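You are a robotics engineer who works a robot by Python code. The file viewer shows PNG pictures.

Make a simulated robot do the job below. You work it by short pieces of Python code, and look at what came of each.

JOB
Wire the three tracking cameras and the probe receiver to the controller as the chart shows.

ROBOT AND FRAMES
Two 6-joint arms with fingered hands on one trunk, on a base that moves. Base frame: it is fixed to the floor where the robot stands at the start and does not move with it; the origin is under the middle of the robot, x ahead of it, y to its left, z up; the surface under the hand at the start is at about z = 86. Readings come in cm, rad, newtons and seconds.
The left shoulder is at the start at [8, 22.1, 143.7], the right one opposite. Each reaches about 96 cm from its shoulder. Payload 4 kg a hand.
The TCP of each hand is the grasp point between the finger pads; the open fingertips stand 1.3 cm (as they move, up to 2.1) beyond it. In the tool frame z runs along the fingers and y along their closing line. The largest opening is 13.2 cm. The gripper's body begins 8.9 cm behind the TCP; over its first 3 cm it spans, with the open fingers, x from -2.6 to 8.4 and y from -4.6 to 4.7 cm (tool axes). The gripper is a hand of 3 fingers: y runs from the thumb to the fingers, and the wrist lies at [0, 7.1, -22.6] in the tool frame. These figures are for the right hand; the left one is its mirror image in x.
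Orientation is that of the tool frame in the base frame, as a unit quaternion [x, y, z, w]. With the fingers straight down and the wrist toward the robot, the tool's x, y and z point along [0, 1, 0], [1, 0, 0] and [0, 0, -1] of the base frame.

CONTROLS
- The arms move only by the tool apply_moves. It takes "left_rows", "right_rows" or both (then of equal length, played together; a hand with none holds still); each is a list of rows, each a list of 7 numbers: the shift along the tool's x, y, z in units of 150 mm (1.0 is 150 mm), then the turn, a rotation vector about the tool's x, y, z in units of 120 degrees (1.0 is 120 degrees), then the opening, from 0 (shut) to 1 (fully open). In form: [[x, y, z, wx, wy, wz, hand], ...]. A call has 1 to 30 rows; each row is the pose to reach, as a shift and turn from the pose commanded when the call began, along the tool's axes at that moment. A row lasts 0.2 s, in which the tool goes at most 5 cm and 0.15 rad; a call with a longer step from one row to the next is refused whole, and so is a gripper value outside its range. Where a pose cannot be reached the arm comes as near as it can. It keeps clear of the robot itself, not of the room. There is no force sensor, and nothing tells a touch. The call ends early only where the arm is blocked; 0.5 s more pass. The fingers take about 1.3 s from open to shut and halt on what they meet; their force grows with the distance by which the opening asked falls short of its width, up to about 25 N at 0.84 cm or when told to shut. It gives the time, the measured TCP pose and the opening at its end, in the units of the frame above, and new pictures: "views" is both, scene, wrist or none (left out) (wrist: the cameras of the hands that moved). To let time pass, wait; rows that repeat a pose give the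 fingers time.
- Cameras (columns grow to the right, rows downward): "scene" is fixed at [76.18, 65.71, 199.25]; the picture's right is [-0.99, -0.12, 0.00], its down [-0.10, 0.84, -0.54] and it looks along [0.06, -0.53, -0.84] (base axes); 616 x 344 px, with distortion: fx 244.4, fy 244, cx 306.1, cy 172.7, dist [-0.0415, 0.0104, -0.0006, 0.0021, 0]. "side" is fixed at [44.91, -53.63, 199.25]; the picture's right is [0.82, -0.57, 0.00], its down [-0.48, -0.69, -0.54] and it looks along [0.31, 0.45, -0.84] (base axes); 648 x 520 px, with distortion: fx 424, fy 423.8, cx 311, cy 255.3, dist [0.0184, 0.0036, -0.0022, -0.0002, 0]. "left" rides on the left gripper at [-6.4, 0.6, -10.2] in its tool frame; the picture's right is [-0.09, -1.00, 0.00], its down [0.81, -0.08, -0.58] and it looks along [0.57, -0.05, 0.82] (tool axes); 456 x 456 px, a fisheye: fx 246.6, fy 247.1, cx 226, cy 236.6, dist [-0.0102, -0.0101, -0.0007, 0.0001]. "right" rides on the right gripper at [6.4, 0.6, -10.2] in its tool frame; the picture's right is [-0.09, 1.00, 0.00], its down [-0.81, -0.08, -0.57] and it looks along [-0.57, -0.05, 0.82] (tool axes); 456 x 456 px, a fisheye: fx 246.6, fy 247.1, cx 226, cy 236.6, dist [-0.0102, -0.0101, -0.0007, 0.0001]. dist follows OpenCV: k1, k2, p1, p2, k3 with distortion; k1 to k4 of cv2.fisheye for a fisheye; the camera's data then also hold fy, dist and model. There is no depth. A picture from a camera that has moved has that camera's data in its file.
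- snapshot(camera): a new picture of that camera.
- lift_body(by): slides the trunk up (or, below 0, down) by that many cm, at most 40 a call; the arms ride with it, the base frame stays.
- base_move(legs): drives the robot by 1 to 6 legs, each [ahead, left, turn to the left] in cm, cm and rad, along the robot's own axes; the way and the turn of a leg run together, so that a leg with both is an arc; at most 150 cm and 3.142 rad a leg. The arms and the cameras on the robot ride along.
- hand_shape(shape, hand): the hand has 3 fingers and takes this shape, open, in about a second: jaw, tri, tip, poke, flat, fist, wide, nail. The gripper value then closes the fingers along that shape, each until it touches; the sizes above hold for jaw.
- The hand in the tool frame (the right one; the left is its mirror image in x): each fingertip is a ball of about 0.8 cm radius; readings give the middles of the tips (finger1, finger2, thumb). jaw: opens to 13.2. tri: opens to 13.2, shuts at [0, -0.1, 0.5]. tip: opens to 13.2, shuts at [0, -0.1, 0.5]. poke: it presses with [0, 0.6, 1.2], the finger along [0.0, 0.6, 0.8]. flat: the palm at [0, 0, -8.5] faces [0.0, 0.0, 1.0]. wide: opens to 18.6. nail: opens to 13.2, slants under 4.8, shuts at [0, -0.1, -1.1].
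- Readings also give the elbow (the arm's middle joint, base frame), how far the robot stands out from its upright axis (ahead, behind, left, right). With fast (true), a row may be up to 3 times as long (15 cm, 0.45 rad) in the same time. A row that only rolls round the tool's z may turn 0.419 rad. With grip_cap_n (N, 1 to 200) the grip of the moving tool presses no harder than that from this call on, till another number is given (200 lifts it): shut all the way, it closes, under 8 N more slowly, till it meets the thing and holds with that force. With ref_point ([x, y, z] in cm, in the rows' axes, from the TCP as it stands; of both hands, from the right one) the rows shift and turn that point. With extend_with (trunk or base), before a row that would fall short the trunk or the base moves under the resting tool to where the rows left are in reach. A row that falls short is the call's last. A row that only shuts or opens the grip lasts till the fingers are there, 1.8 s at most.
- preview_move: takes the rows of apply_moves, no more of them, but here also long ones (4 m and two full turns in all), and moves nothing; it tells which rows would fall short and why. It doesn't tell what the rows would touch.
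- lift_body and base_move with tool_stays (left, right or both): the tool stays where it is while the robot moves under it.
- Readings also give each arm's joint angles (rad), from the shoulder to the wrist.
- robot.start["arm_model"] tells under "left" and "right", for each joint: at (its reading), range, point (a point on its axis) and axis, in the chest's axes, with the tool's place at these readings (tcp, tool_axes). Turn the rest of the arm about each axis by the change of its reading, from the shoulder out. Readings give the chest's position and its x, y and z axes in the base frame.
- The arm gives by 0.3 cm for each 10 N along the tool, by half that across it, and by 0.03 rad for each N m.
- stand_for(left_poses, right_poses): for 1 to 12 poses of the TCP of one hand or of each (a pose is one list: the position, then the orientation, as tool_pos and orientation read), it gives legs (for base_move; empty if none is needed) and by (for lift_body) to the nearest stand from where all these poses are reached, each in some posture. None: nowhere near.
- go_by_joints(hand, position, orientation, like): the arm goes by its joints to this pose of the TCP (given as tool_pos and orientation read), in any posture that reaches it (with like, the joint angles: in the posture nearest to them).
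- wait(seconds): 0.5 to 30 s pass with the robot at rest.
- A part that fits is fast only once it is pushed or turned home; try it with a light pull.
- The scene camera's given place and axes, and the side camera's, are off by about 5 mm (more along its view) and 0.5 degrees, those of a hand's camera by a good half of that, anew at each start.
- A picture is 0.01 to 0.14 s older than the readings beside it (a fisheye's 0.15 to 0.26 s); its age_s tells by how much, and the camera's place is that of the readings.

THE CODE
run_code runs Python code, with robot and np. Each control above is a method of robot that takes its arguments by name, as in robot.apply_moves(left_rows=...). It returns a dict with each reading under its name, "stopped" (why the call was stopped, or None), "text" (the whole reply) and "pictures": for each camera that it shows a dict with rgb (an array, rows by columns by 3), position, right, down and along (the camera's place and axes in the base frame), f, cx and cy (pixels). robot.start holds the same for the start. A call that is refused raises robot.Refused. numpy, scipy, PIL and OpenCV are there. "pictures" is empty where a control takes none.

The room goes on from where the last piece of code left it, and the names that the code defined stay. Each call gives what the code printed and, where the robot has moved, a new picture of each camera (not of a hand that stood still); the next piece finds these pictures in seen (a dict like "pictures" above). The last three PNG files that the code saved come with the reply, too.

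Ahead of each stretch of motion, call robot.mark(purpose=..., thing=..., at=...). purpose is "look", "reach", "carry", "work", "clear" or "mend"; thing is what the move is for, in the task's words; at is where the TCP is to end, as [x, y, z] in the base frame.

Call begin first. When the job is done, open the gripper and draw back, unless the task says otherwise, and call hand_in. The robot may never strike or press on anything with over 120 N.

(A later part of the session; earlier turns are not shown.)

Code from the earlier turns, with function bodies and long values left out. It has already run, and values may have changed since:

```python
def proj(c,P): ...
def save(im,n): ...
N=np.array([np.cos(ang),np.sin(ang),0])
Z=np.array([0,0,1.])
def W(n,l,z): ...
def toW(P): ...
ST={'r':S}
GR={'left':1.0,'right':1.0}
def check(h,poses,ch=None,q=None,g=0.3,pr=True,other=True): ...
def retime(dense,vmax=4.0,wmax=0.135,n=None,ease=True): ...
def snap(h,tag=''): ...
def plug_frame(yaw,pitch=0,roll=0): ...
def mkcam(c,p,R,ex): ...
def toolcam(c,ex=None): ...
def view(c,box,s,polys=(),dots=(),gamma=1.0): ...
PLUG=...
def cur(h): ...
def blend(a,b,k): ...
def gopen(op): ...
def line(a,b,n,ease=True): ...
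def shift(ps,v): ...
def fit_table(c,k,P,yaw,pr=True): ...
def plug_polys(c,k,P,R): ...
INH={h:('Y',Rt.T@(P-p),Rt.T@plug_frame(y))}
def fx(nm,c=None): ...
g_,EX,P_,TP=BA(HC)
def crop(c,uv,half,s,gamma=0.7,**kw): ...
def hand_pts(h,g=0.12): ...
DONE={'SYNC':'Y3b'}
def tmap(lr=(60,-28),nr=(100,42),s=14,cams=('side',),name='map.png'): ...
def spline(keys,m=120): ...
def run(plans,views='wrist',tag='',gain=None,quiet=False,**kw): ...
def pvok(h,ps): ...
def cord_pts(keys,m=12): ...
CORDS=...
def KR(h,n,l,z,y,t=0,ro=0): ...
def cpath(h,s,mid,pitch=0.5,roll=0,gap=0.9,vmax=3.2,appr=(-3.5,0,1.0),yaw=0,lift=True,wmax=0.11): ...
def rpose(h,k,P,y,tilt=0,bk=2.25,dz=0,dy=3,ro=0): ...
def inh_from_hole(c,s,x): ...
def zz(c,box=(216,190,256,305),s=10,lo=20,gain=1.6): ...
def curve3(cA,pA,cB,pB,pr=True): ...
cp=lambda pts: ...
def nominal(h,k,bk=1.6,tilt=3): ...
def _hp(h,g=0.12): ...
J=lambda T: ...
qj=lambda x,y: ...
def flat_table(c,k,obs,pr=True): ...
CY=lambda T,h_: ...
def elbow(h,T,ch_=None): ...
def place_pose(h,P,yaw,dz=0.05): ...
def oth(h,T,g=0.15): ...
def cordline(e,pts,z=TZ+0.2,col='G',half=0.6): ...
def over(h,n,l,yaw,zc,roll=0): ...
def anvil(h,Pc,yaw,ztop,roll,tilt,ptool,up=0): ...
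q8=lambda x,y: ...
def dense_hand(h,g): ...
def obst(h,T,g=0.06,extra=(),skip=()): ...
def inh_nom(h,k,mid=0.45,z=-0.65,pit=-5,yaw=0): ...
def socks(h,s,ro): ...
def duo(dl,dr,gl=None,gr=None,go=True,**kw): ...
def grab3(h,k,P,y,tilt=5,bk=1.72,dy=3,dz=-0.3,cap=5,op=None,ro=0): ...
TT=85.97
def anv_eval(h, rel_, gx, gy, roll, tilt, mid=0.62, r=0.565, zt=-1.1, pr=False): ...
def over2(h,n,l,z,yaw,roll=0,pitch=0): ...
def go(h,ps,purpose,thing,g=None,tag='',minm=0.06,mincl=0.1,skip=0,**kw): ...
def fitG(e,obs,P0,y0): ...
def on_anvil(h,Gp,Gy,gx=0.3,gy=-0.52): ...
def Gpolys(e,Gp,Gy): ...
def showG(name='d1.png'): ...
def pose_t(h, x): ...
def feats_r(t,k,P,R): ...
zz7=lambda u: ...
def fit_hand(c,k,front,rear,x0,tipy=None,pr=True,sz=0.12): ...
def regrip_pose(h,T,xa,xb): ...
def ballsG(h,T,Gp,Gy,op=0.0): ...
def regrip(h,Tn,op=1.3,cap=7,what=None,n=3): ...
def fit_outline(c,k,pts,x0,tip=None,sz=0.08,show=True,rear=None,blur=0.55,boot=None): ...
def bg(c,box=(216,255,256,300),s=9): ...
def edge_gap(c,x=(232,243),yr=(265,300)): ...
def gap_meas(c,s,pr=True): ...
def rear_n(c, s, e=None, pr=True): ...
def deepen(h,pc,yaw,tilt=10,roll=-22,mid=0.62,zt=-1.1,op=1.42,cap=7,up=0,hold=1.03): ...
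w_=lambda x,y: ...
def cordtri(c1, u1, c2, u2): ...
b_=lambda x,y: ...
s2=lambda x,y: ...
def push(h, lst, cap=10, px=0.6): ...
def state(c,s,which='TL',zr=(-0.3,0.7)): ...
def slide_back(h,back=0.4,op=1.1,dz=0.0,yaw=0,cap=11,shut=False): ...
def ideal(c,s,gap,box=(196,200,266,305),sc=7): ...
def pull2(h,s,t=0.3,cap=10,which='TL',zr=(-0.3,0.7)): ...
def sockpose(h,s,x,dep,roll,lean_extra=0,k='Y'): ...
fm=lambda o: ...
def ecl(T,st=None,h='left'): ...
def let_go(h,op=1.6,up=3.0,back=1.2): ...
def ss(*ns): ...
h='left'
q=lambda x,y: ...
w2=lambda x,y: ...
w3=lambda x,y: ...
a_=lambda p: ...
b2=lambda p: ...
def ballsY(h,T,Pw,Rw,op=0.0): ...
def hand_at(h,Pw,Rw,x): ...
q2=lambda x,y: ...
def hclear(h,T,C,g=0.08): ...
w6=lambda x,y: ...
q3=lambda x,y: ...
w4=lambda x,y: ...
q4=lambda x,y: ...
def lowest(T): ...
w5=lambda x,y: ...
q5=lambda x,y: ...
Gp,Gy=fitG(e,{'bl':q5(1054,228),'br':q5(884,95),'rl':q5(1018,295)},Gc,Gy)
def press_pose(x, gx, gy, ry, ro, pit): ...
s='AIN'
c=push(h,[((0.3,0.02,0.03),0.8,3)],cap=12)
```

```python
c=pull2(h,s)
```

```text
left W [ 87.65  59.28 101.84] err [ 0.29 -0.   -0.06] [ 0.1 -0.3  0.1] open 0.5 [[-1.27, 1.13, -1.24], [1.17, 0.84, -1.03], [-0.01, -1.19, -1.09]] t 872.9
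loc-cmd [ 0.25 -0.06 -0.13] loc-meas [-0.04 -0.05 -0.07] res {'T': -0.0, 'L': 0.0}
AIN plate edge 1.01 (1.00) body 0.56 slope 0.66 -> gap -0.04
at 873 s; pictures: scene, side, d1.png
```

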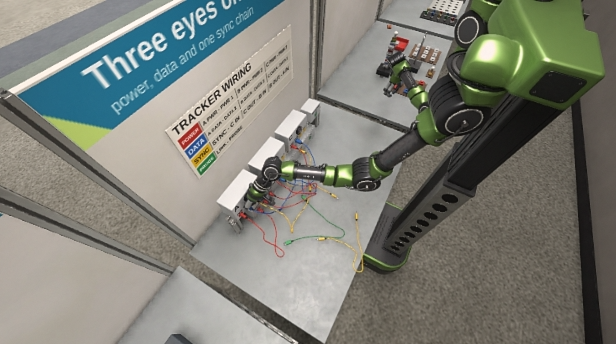

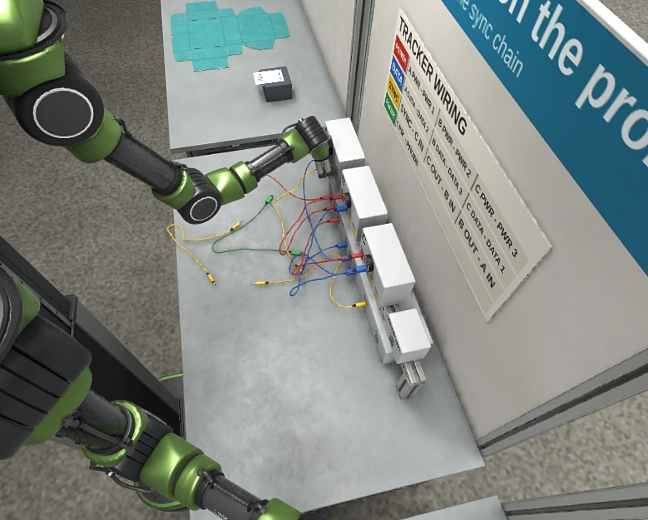

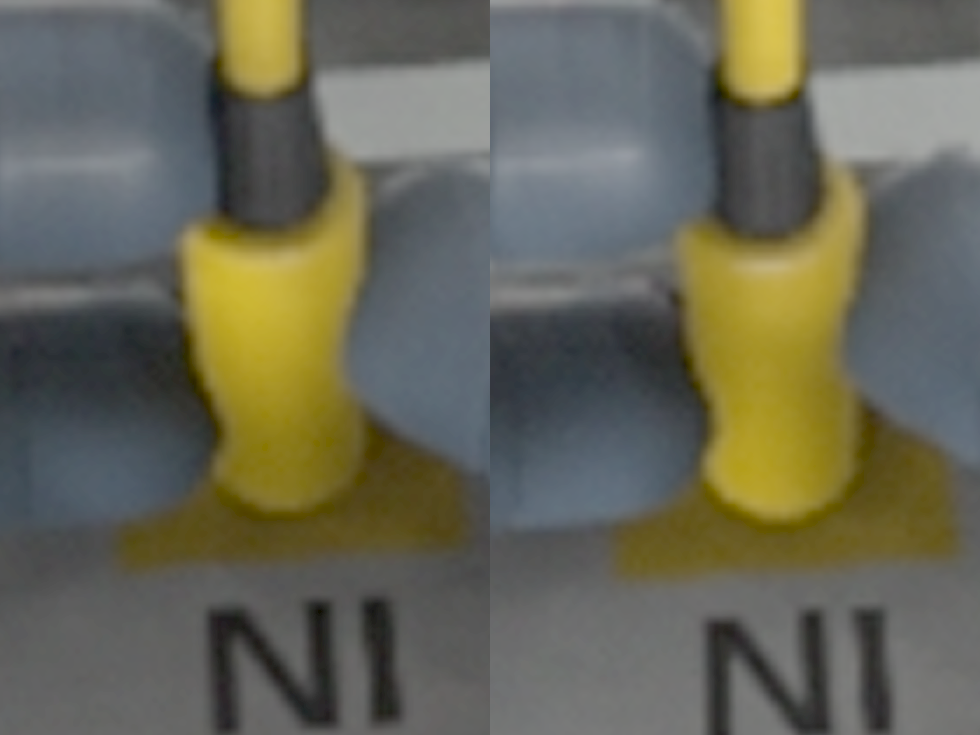

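```python
print(DONE if not isinstance(DONE,dict) else list(DONE.items())[-2:])
DONE['AIN']='Y2b'
tmap(lr=(85,5),nr=(92,28),s=11,cams=('side','scene'))
cs=fx('side',snap('side')); cc=fx('scene',snap('scene'))
save(view(cs,(150,150,380,330),5),'a.png'); save(view(cc,(230,150,390,290),7),'b.png')
```

```text
[('P2', 'R3a'), ('BPWR', 'R3b')]
at 873 s; pictures: map.png, a.png, b.png
```

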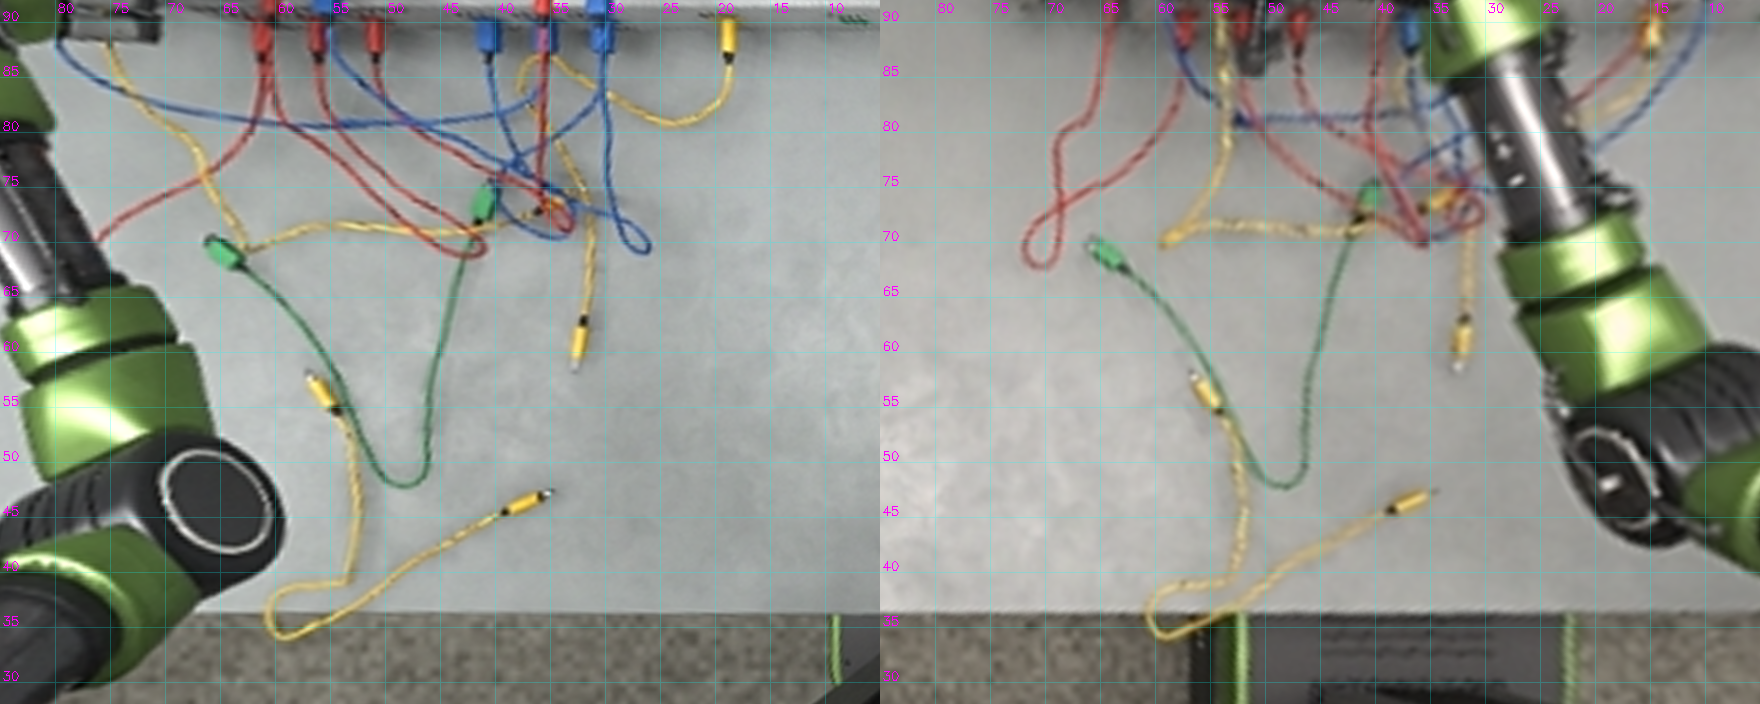

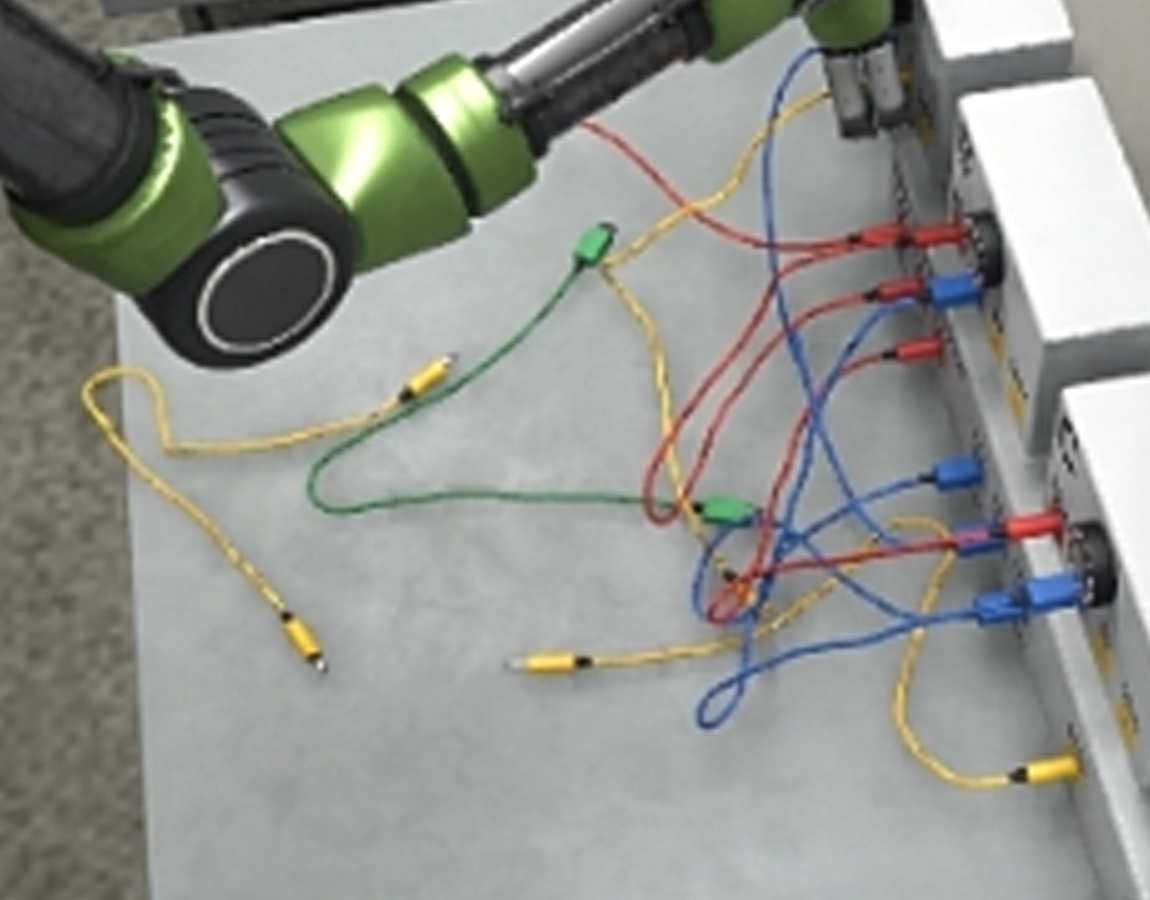

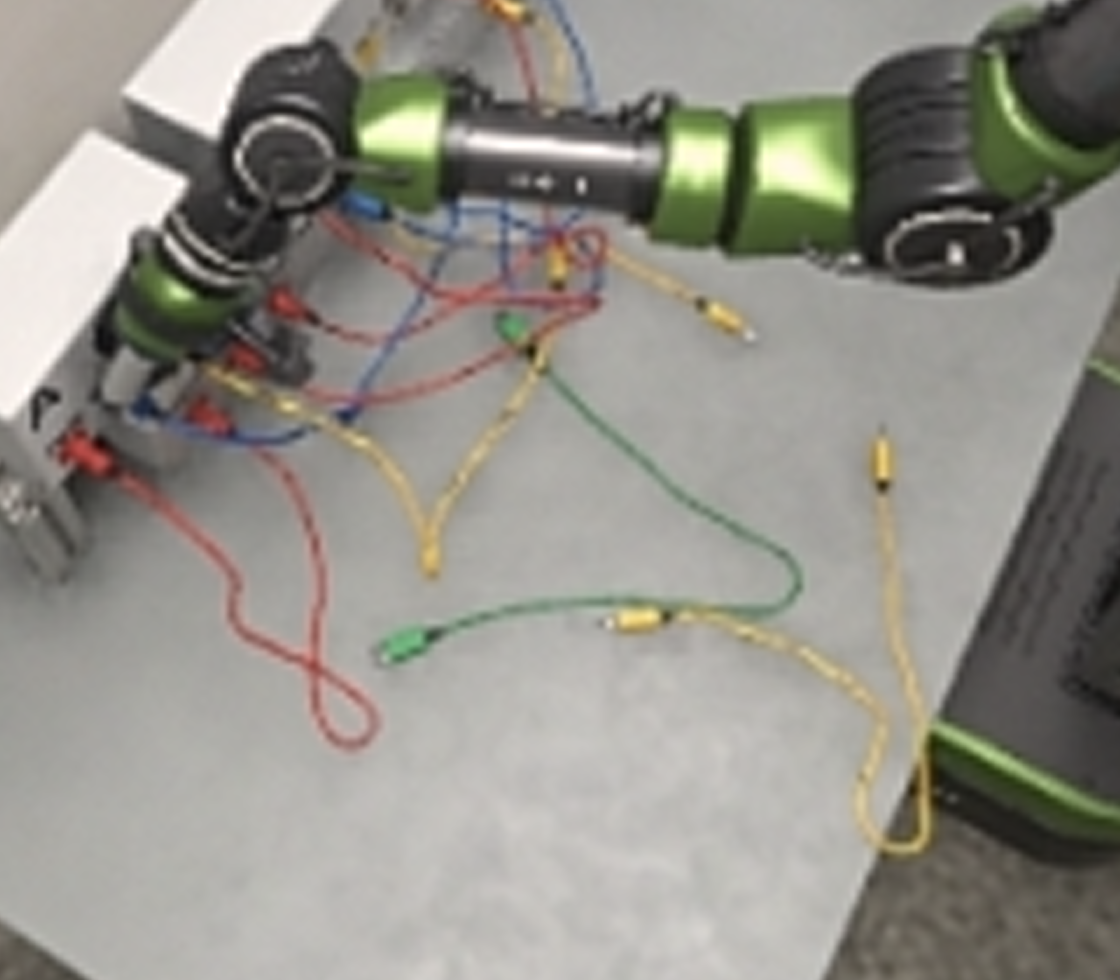

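```python
a_=lambda p:[(150+x/5,150+y/5) for x,y in p]; b2=lambda p:[(230+x/7,150+y/7) for x,y in p]
A=cordtri(cs,a_([(815,95),(775,125),(735,185),(690,212),(640,247),(608,268)]),cc,b2([(210,372),(260,392),(320,418),(380,460),(420,515),(430,575)]))
B=cordtri(cs,a_([(612,275),(645,320),(662,380),(672,460),(690,525),(720,568)]),cc,b2([(431,575),(440,505),(480,445),(525,390),(545,340),(556,290)]))
print(A.round(1),B.round(1),sep='\n')
for g_ in(0.06,gopen(1.5),gopen(2.0),gopen(2.6)): print(round(g_,2),hand_pts(h,g_)[0][[0,6,12]].round(2).tolist())
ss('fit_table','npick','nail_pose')
```

```text
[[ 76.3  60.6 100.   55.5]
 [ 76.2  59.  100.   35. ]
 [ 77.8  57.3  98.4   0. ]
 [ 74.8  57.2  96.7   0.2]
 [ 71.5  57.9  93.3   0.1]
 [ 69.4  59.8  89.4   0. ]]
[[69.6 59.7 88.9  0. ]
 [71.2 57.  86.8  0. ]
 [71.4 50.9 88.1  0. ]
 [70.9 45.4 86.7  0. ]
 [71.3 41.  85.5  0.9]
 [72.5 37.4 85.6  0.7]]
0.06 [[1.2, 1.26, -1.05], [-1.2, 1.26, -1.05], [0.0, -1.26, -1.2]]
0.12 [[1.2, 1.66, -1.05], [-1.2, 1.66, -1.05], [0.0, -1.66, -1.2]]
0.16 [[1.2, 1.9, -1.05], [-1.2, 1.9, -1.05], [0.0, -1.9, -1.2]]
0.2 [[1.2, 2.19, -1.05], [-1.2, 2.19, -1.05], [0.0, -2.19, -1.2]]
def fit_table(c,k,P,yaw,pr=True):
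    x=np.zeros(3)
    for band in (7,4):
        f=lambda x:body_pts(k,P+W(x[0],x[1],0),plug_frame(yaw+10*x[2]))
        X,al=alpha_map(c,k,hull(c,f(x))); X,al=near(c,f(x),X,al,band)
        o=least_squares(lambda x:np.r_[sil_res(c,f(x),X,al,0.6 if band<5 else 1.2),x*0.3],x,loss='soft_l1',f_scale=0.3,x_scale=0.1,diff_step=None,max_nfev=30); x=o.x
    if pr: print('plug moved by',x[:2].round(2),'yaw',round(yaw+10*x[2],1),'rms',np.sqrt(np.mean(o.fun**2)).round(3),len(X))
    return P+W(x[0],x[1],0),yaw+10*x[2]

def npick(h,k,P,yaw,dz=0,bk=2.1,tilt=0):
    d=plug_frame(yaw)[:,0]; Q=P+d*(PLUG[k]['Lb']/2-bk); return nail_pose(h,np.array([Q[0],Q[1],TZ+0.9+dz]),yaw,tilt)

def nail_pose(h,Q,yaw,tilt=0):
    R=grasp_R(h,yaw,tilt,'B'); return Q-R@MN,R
at 873 s; pictures: none, as the robot has not moved
```

```python
CORDS['Y2']=cord_pts([(85.5,59.2,16.8),(81,58,15),(77.8,57.3,12.3),(74.8,57.2,10.4),(71.5,57.9,7.2),(69.4,59.8,3.2),(71.2,57,0.7),(71.2,51,0.4),(71,45,0.3),(71.3,41,0.5),(72.5,37.4,0.3)])
print(Gp,Gy)
Pg=W(*Gp,TT+0.41)
for ro in(0,-8,-15):
  for tilt in(0,6):
    T=hand_at(h,Pg,plug_frame(Gy,0,ro),[0,0,-0.66,0,tilt]); print(ro,tilt,lowest(T),hclear(h,T,CORDS['Y2'],0.18),hclear(h,T,CORDS['R1'],0.18),ecl(T))
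save(crop(cs,proj(cs,Pg),20,20,polys=plug_polys(cs,'G',Pg,plug_frame(Gy))),'a.png')
```

```text
[68.82657848 64.47686518] 51.4655983350081
0 0 {'f1': 0.0, 'f2': 0.0, 'th': 0.08, 'body': 7.95} 1.0 1.3 (0.34, [22.0, 33.0])
0 6 {'f1': 0.12, 'f2': -0.13, 'th': 0.08, 'body': 7.73} 0.5 1.7 (0.47, [20.0, 31.0])
-8 0 {'f1': 0.17, 'f2': 0.17, 'th': -0.1, 'body': 7.52} 1.0 1.5 (0.43, [20.0, 33.0])
-8 6 {'f1': 0.29, 'f2': 0.04, 'th': -0.1, 'body': 7.46} 0.6 1.9 (0.55, [18.0, 31.0])
-15 0 {'f1': 0.31, 'f2': 0.31, 'th': -0.26, 'body': 6.98} 1.0 1.8 (0.48, [19.0, 33.0])
-15 6 {'f1': 0.43, 'f2': 0.19, 'th': -0.27, 'body': 6.92} 0.7 2.0 (0.59, [17.0, 31.0])
crop origin 248 179 scale 20
at 873 s; pictures: a.png
```

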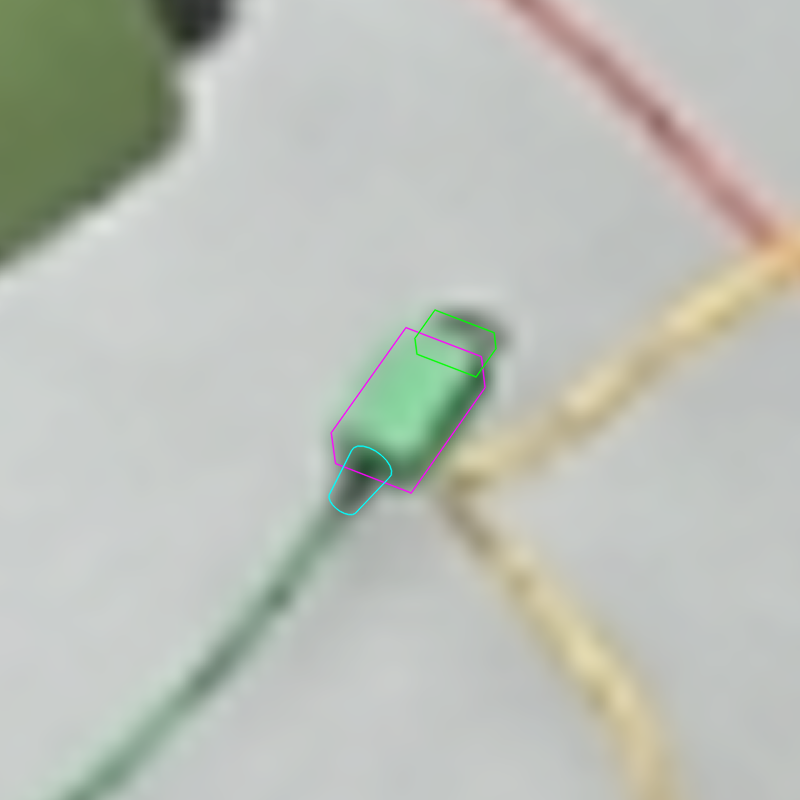

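```python
Gp=Gp+0.12*np.array([np.cos(np.radians(Gy)),np.sin(np.radians(Gy))]); Pg=W(*Gp,TT+0.41); Rg=plug_frame(Gy)
pre=let_go(h)
Tp=shift(hand_at(h,Pg,plug_frame(Gy,0,-2),[0,0,-0.66,0,1]),Z*1.6-Rg[:,0]*1.6)
keys=[pre[-1],KR(h,78,57.5,107,0,10,0),KR(h,68,56.5,102.5,22,6,0),KR(h,64.6,59,93,45,3,-2),Tp]
ps=pre+retime(spline(keys),vmax=4.0,wmax=0.12)
print(len(ps),[hclear(h,p,CORDS['Y2'],0.15) for p in ps[2:]],[hclear(h,p,CORDS['R1'],0.15) for p in ps[2:]]); print([obst(h,p,0.12,skip=('AIN',)) for p in ps[:4]])
d=check(h,ps[2:],g=0.15)
```

```text
left W [ 87.63  59.27 101.93] err [ 0.02 -0.01  0.03] [-0.  -0.3  0.2] open 1.44  t 873.9
16 [2.0, 2.5, 3.8, 5.5, 6.8, 7.6, 7.4, 6.7, 5.9, 4.7, 2.6, -0.4, -0.8, -0.4] [5.5, 6.0, 7.4, 9.1, 10.6, 11.9, 13.1, 13.0, 12.2, 11.4, 9.9, 6.7, 4.2, 3.1]
[{'tip': 0.49, 'face': 0.9, 'lens': 0.53, 'ADATA': 0.49}, {'tip': 1.17, 'face': 1.58, 'lens': 0.73, 'ADATA': 1.29}, {'tip': 2.17, 'face': 2.58, 'lens': 1.57, 'ADATA': 2.46}, {'tip': 3.18, 'face': 3.56, 'lens': 2.67, 'ADATA': 3.22}]
left {'n': 14, 'marg': np.float64(0.39), 'at': 9, 'jstep': np.float64(0.21), 'clear': (1.1, 6, 14), 'cat': 0, 'other': np.float64(31.9), 'qend': [0.65, 0.3, 1.01, -0.65, -1.5, -1.21]}
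at 874 s; pictures: scene, left, side
```

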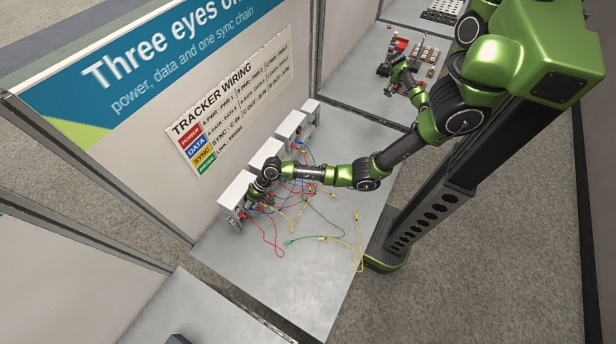

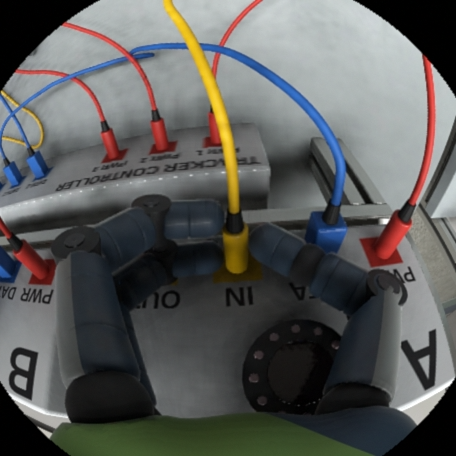

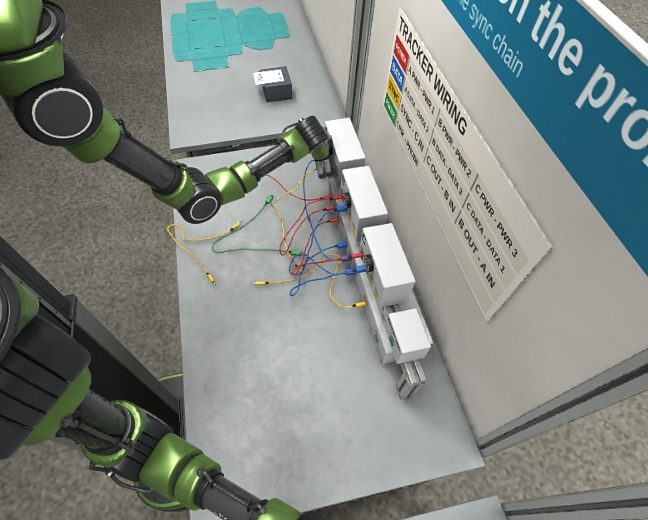

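```python
Tp=shift(hand_at(h,Pg,plug_frame(Gy,0,-2),[0,0,-0.66,0,1]),Z*1.8-Rg[:,0]*0.3)
keys=[pre[-1],KR(h,78,58.2,107,3,10,0),KR(h,69.5,60.5,103.5,30,5,0),KR(h,67.6,63.6,95,49,2,-2),Tp]
ps=pre+retime(spline(keys),vmax=4.0,wmax=0.12)
a,b=[hclear(h,p,CORDS['Y2'],0.18) for p in ps[2:]],[hclear(h,p,CORDS['R1'],0.18) for p in ps[2:]]; print(a,b)
if min(a+b)>0.3:
    robot.mark(purpose='reach',thing='green probe plug',at=Tp[0].tolist())
    d=check(h,ps[2:],g=0.15); assert 'every row' in pvok(h,ps)
    gg=[GR[h]]*4+list(np.linspace(GR[h],gopen(2.4),len(ps)-4))
    r=run({h:(ps,gg)},tag='pre')
    c=ST[h]; e=mkcam(c,*c['meas'],EX[h]); save(view(c,(186,160,286,300),7,gamma=0.6,polys=Gpolys(e,Gp,Gy)),'d1.png')
```

```text
[2.1, 2.6, 3.9, 5.2, 6.1, 6.7, 7.1, 7.0, 6.1, 5.0, 3.4, 1.3, 0.7, 0.9] [5.4, 5.9, 7.3, 8.8, 9.7, 10.3, 10.6, 10.7, 9.9, 8.0, 5.6, 4.1, 2.4, 1.9]
left {'n': 14, 'marg': np.float64(0.32), 'at': 9, 'jstep': np.float64(0.19), 'clear': (1.1, 6, 14), 'cat': 0, 'other': np.float64(34.9), 'qend': [0.66, 0.34, 0.95, -0.65, -1.48, -1.2]}
preview: every row is in reach
left W [68.81 64.43 87.58] err [0.07 0.1  0.06] [ 0.1 -0.2 -0.1] open 2.41  t 878.4
at 878 s; pictures: scene, left, side, d1.png
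```

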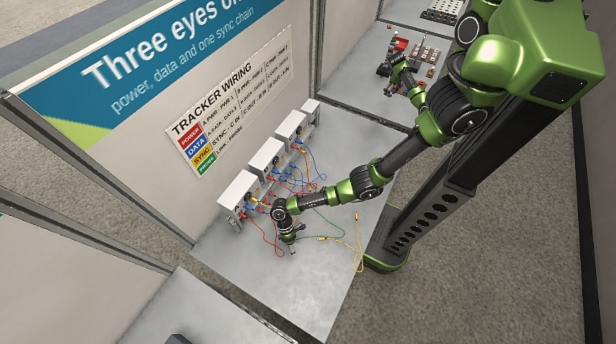

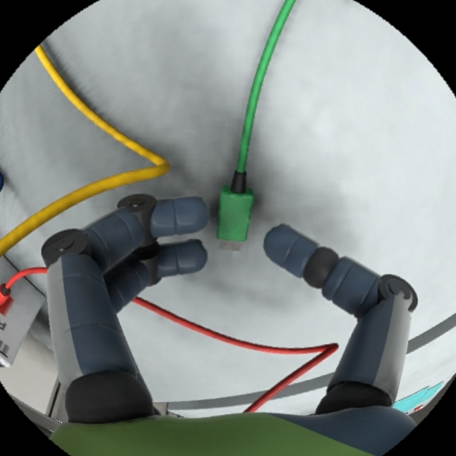

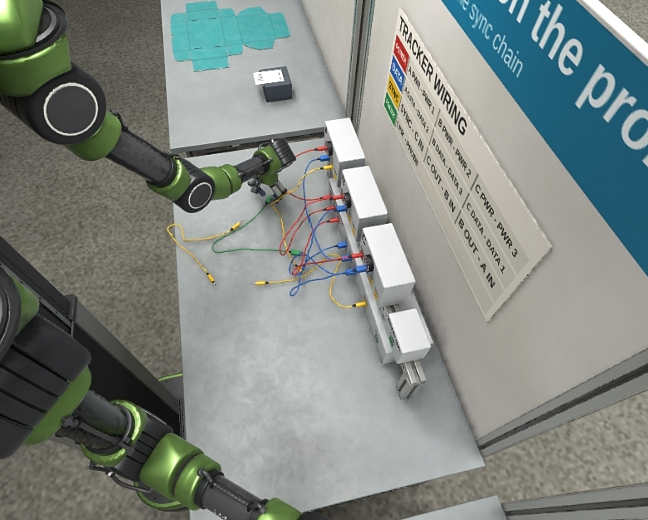

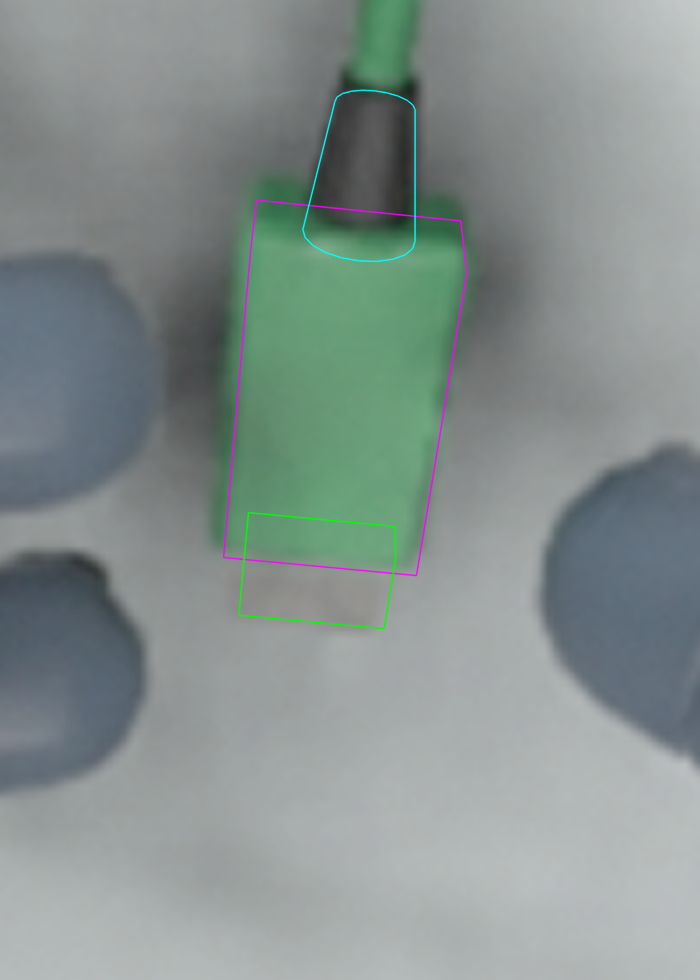

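```python
q6=lambda x,y:np.array([186+x/7,160+y/7])
Gp,Gy=fitG(e,{'rl':q6(468,250),'rr':q6(240,228),'fl':q6(415,570),'fr':q6(213,550),'br':q6(255,175),'bl':q6(462,198)},Gp,Gy)
Pg=W(*Gp,TT+0.41); xg=[0,0,-0.66,0,0.5]
Tg=hand_at(h,Pg,plug_frame(Gy,0,-2),xg); INH[h]=('G',Tg[1].T@(Pg-Tg[0]),Tg[1].T@plug_frame(Gy))
ps=line(cur(h),Tg,4); assert 'every row' in pvok(h,ps)
robot.mark(purpose='reach',thing='green probe plug',at=Tg[0].tolist())
r=run({h:(ps,None)},tag='down',views='none',grip_cap_n=5)
r=run({h:([Tg]*3,0)},tag='shut',grip_cap_n=5); cg=ST[h]
save(view(cg,(196,190,276,305),7,gamma=0.6,polys=plug_polys(toolcam(cg),*INH[h])),'d1.png')
```

```text
G at [68.82 64.39 51.16  0.09] res [-0.8  0.4  1.3  0.3 -0.7 -1.2  1.  -1.1  0.   0.7 -0.8  0.4  1.2]
preview: every row is in reach
left W [69.03 64.31 85.75] err [ 0.19 -0.06  0.03] [0.4 0.1 0.2] open 2.5  t 879.5
left W [68.96 64.42 85.81] err [0.12 0.05 0.09] [ 0.1  0.1 -0.3] open 1.42 [[-1.18, 1.45, -1.13], [1.19, 1.33, -1.09], [-0.04, -1.56, -1.3]] t 880.7
at 881 s; pictures: scene, left, side, d1.png
```

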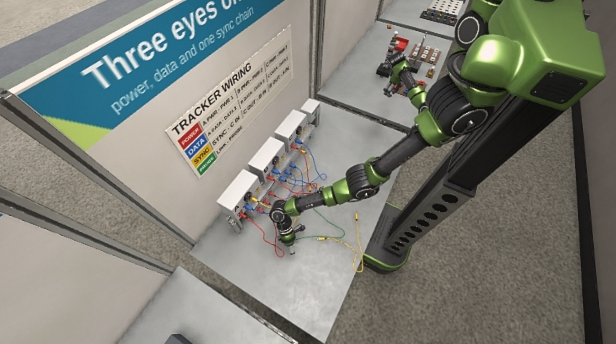

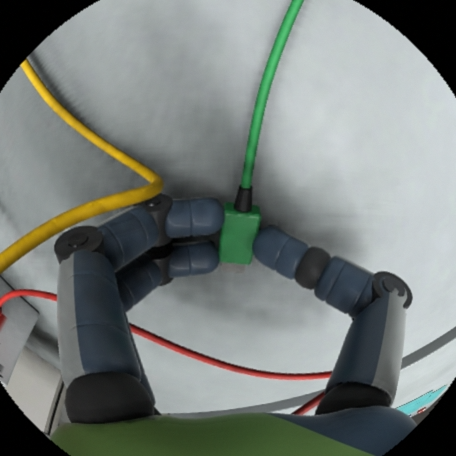

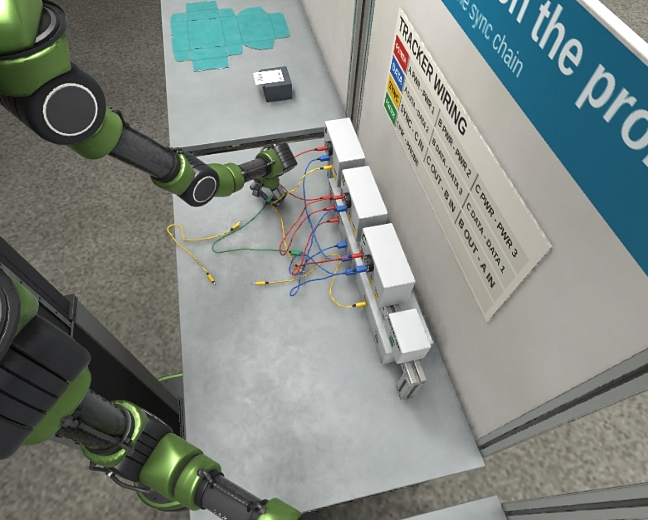

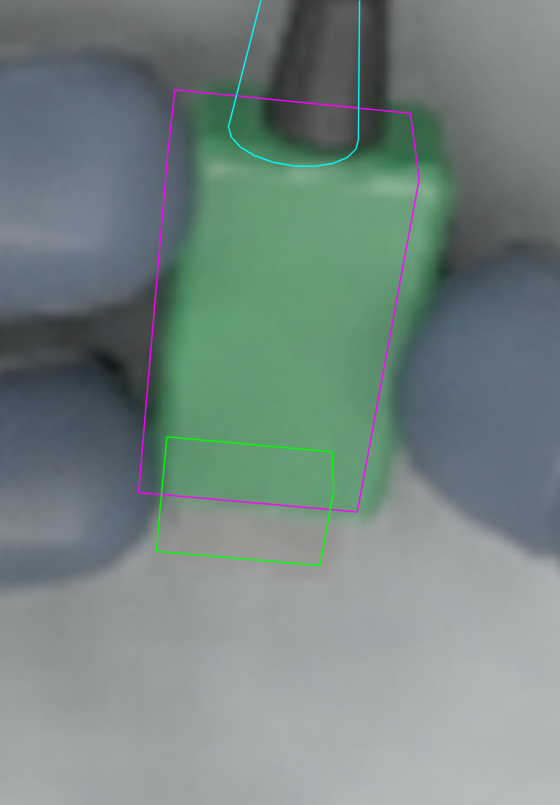

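```python
T0=cur(h)
Te=over2(h,60.8,62.3,TT+0.41+0.03,78,-2,0)
keys=[T0,over2(h,67.8,64.2,TT+1.3,55,-2,0),over2(h,63.5,63,TT+1.8,72,-2,0),over2(h,60.3,61.9,TT+1.2,84,-2,0),Te]
ps=retime(spline(keys),vmax=2.5,wmax=0.11)
print([hclear(h,p,CORDS['Y2'],0.12) for p in ps])
r=go(h,ps,'carry','green probe plug to open ground, as a rest for the yellow cords',tag='mvG',mincl=-0.6,grip_cap_n=5,gain=0)
if r:
    robot.mark(purpose='clear',thing='green probe plug',at=(Te[0]+Z*2.5).tolist())
    Tu=shift(Te,Z*2.2)
    r=run({h:([Te,shift(Te,Z*0.8),Tu],gopen(2.3))},tag='open',gain=0); c=ST[h]
    tmap(lr=(75,30),nr=(80,30),s=14,cams=('side','scene'))
```

```text
[0.7, 0.2, 0.3, 0.9, 1.8, 2.7, 3.7, 3.3, 3.2]
left {'n': 9, 'marg': np.float64(0.27), 'at': 6, 'jstep': np.float64(0.09), 'clear': (-0.2, 8, 12), 'cat': 8, 'other': np.float64(38.1), 'qend': [0.78, 0.2, 1.11, -0.52, -1.67, -0.94]}
preview: every row is in reach
left W [60.96 62.12 85.91] err [ 0.11 -0.18  0.15] [-0.2  0.2  0.4] open 1.38 [[-1.18, 1.45, -1.13], [1.19, 1.33, -1.09], [-0.06, -1.49, -1.35]] t 882.9
left W [61.   62.09 87.84] err [ 0.15 -0.21 -0.11] [-0.1  0.1  0.2] open 2.46  t 884.9
at 885 s; pictures: scene, left, side, map.png
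```

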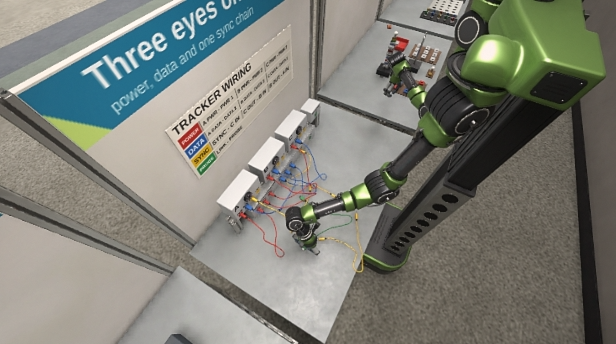

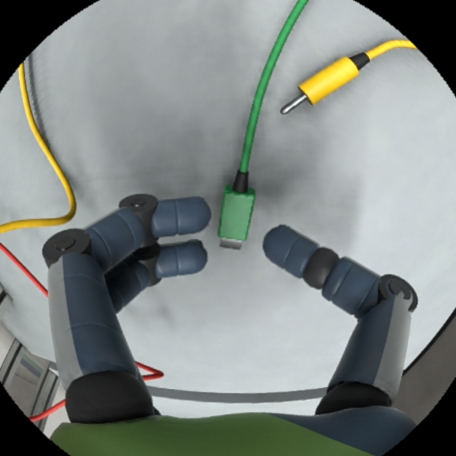

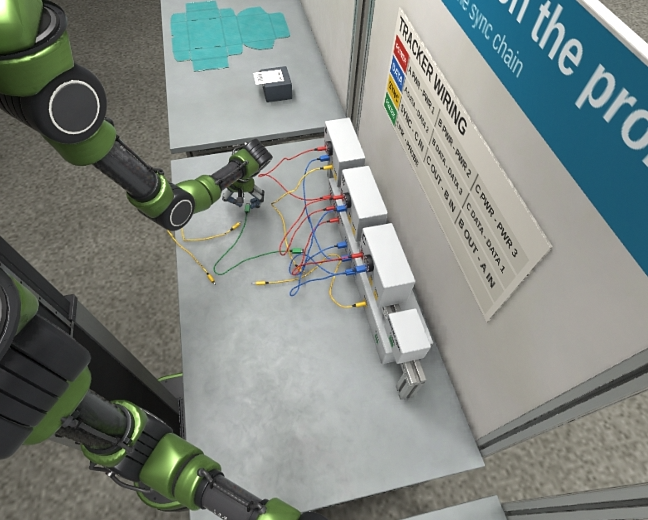

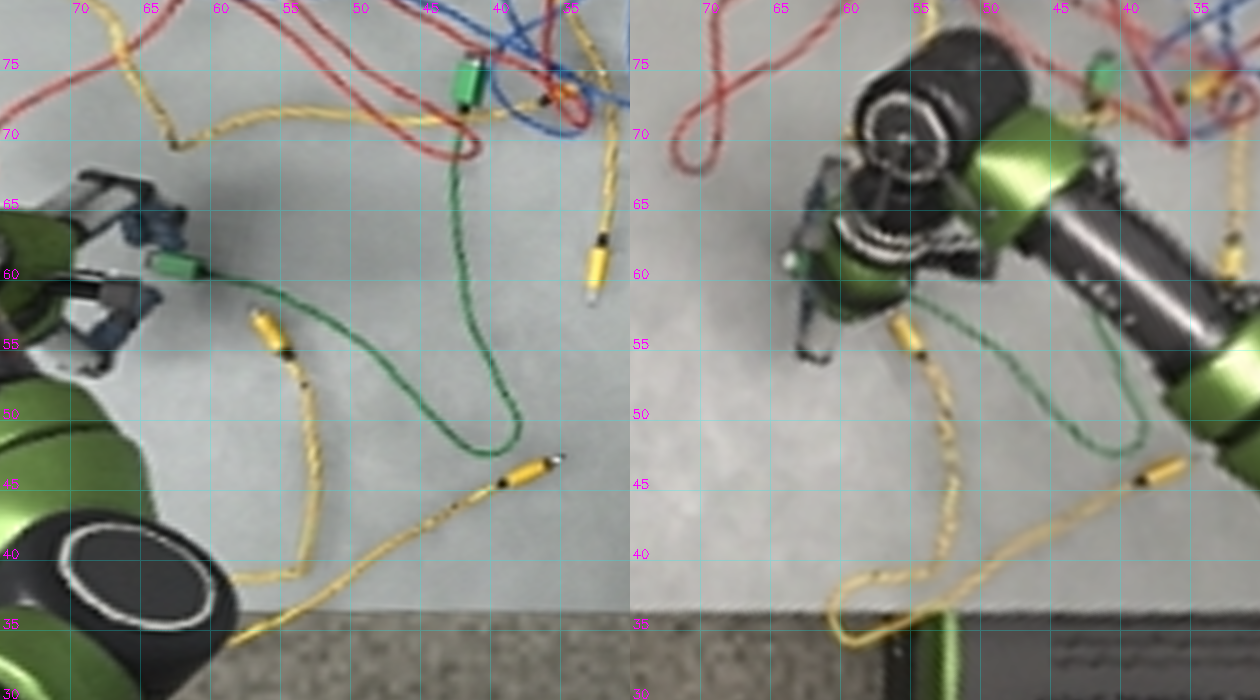

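```python
e=mkcam(c,*c['meas'],EX[h])
def fitT(e,k,n,l,y):
    P,y=fit_table(e,k,W(n,l,TT+PLUG[k]['t']/2),y); print(k,toW(P).round(2),round(y,1)); return P,y
Pg,Gy=fitT(e,'G',61,62.2,77); Gp=toW(Pg)[:2]
Py,yy=fitT(e,'Y',56.1,55.4,33)
save(view(c,(200,30,400,270),4,gamma=0.6,polys=plug_polys(e,'G',Pg,plug_frame(Gy))+plug_polys(e,'Y',Py,plug_frame(yy))),'d1.png')
xb=[-0.05,-0.05,-0.78,2,2]
T=hand_at(h,Py,plug_frame(yy,0,-2),xb); print(lowest(T),ecl(T))
```

```text
plug moved by [0.02 0.07] yaw 76.4 rms 0.253 1258
G [61.02 62.27 86.38] 76.4
plug moved by [0.04 0.06] yaw 34.8 rms 0.094 1292
Y [56.14 55.46 86.52] 34.8
{'f1': 0.11, 'f2': 0.02, 'th': 0.06, 'body': 7.88} (0.7, [6.0, 21.0])
at 885 s; pictures: d1.png
```

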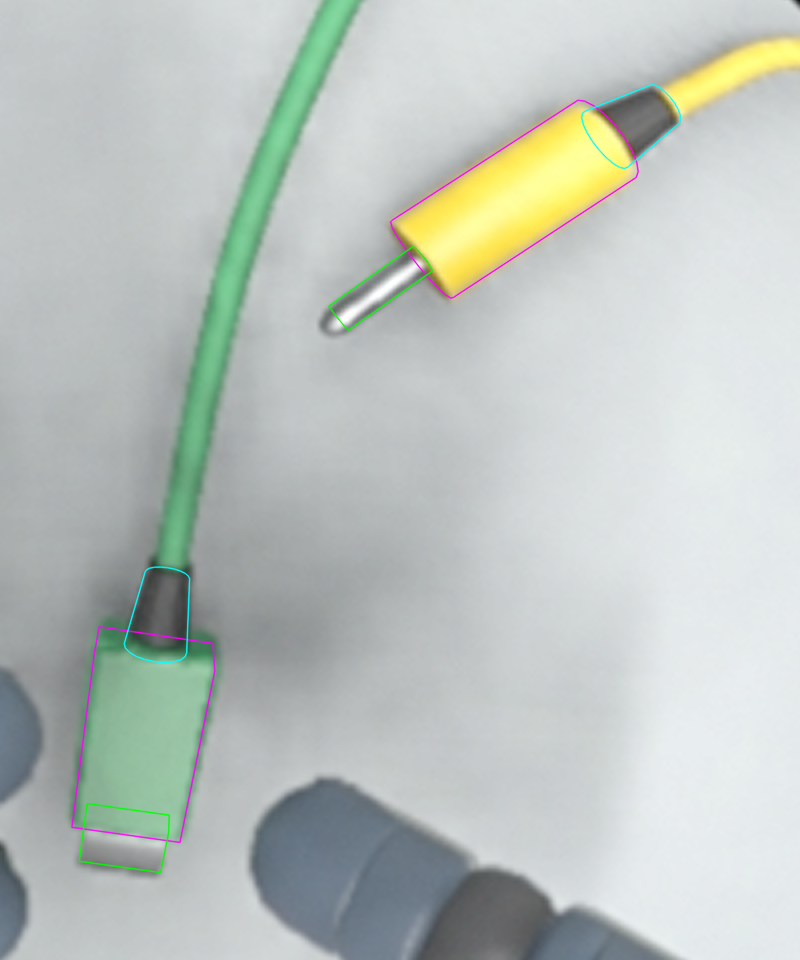

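```python
Tp=shift(T,Z*1.5); T0=cur(h)
ps=retime(spline([T0,shift(blend(T0,Tp,0.5),Z*0.8),Tp]),vmax=3,wmax=0.135)
r=go(h,ps,'reach','yellow sync plug Y1a',g=gopen(1.8),tag='pre')
c=ST[h]; e=mkcam(c,*c['meas'],EX[h]); Py,yy=fitT(e,'Y',56.14,55.46,34.8)
save(view(c,(186,160,286,300),7,gamma=0.6,polys=plug_polys(e,'Y',Py,plug_frame(yy))),'d1.png')
```

```text
left {'n': 9, 'marg': np.float64(0.28), 'at': 0, 'jstep': np.float64(0.09), 'clear': (1.4, 8, 12), 'cat': 8, 'other': np.float64(28.4), 'qend': [0.68, -0.17, 1.57, -0.68, -1.34, -1.52]}
preview: every row is in reach
left W [56.4  55.39 87.14] err [ 0.15 -0.05 -0.1 ] [0.  0.1 0. ] open 1.88  t 888.0
plug moved by [0.22 0.2 ] yaw 34.6 rms 0.216 1174
Y [56.36 55.66 86.52] 34.6
at 888 s; pictures: scene, left, side, d1.png
```

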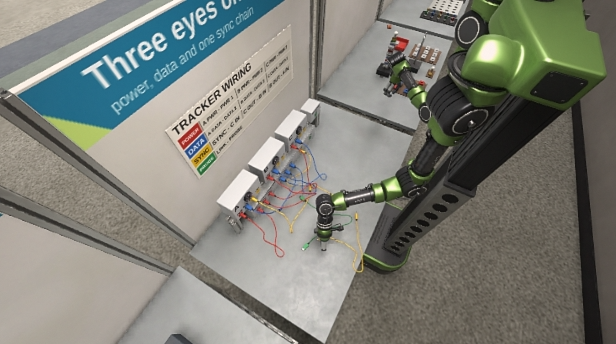

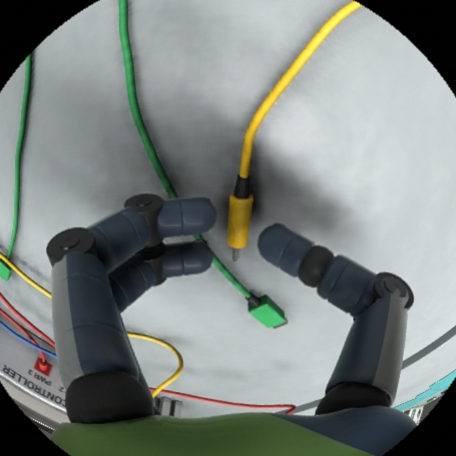

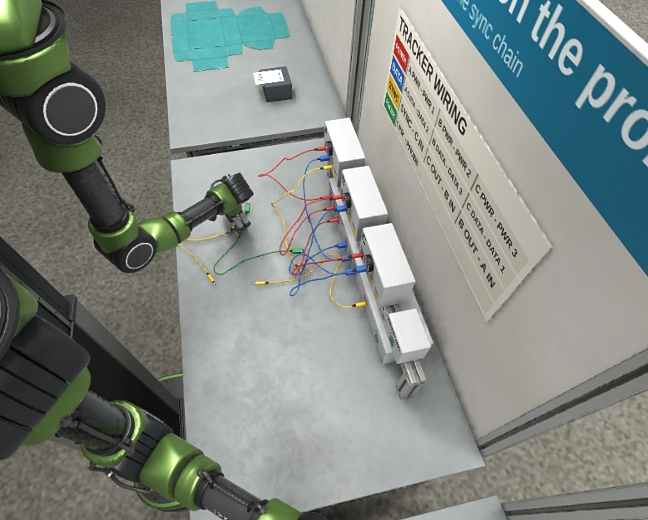

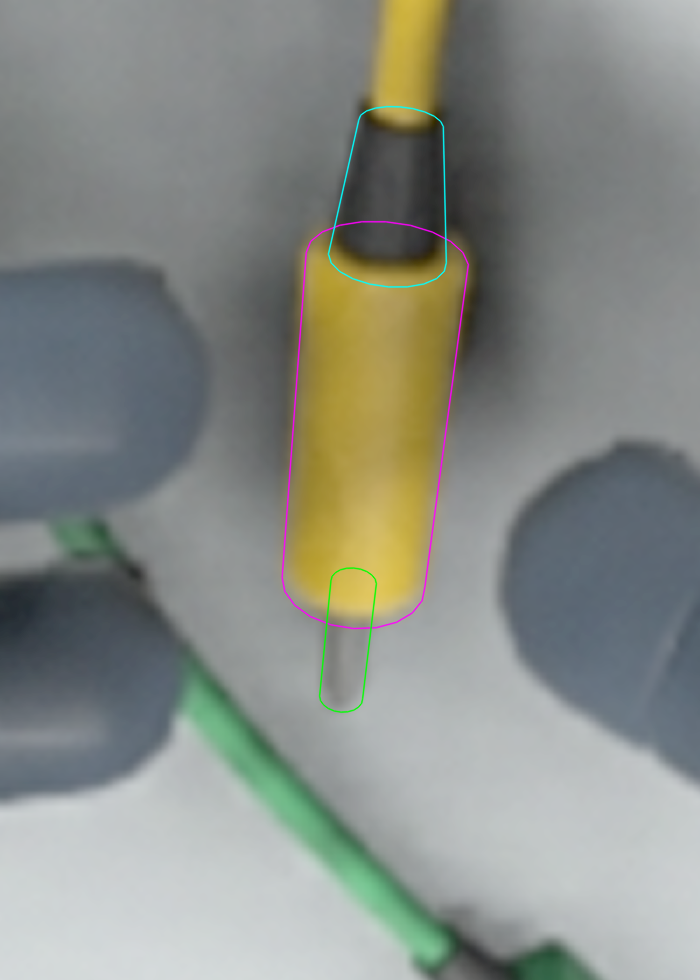

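```python
Ry=plug_frame(yy); Py=Py-Ry[:,0]*0.1
T=hand_at(h,Py,plug_frame(yy,0,-2),[-0.03,-0.08,-0.86,2,1.5]); T=shift(T,cur(h)[0]-c['meas'][0]-Z*(cur(h)[0]-c['meas'][0])[2])
ps=line(cur(h),T,4); assert 'every row' in pvok(h,ps)
robot.mark(purpose='reach',thing='yellow sync plug Y1a',at=T[0].tolist())
r=run({h:(ps,None)},tag='down',grip_cap_n=5); cd=ST[h]
r=run({h:([T]*3,0)},tag='shut',grip_cap_n=5); cg=ST[h]
save(np.hstack([view(x_,(196,200,266,305),7,gamma=0.6) for x_ in (cd,cg)]),'d1.png')
```

```text
preview: every row is in reach
left W [56.34 55.6  85.95] err [0.04 0.04 0.28] [0.1 0.1 0.1] open 1.87  t 889.0
left W [56.37 55.55 85.91] err [ 0.06 -0.01  0.25] [-0.   0.1  0.2] open 0.59 [[-1.21, 1.08, -1.13], [1.24, 1.18, -1.11], [0.04, -1.08, -1.25]] t 890.2
at 890 s; pictures: scene, left, side, d1.png
```

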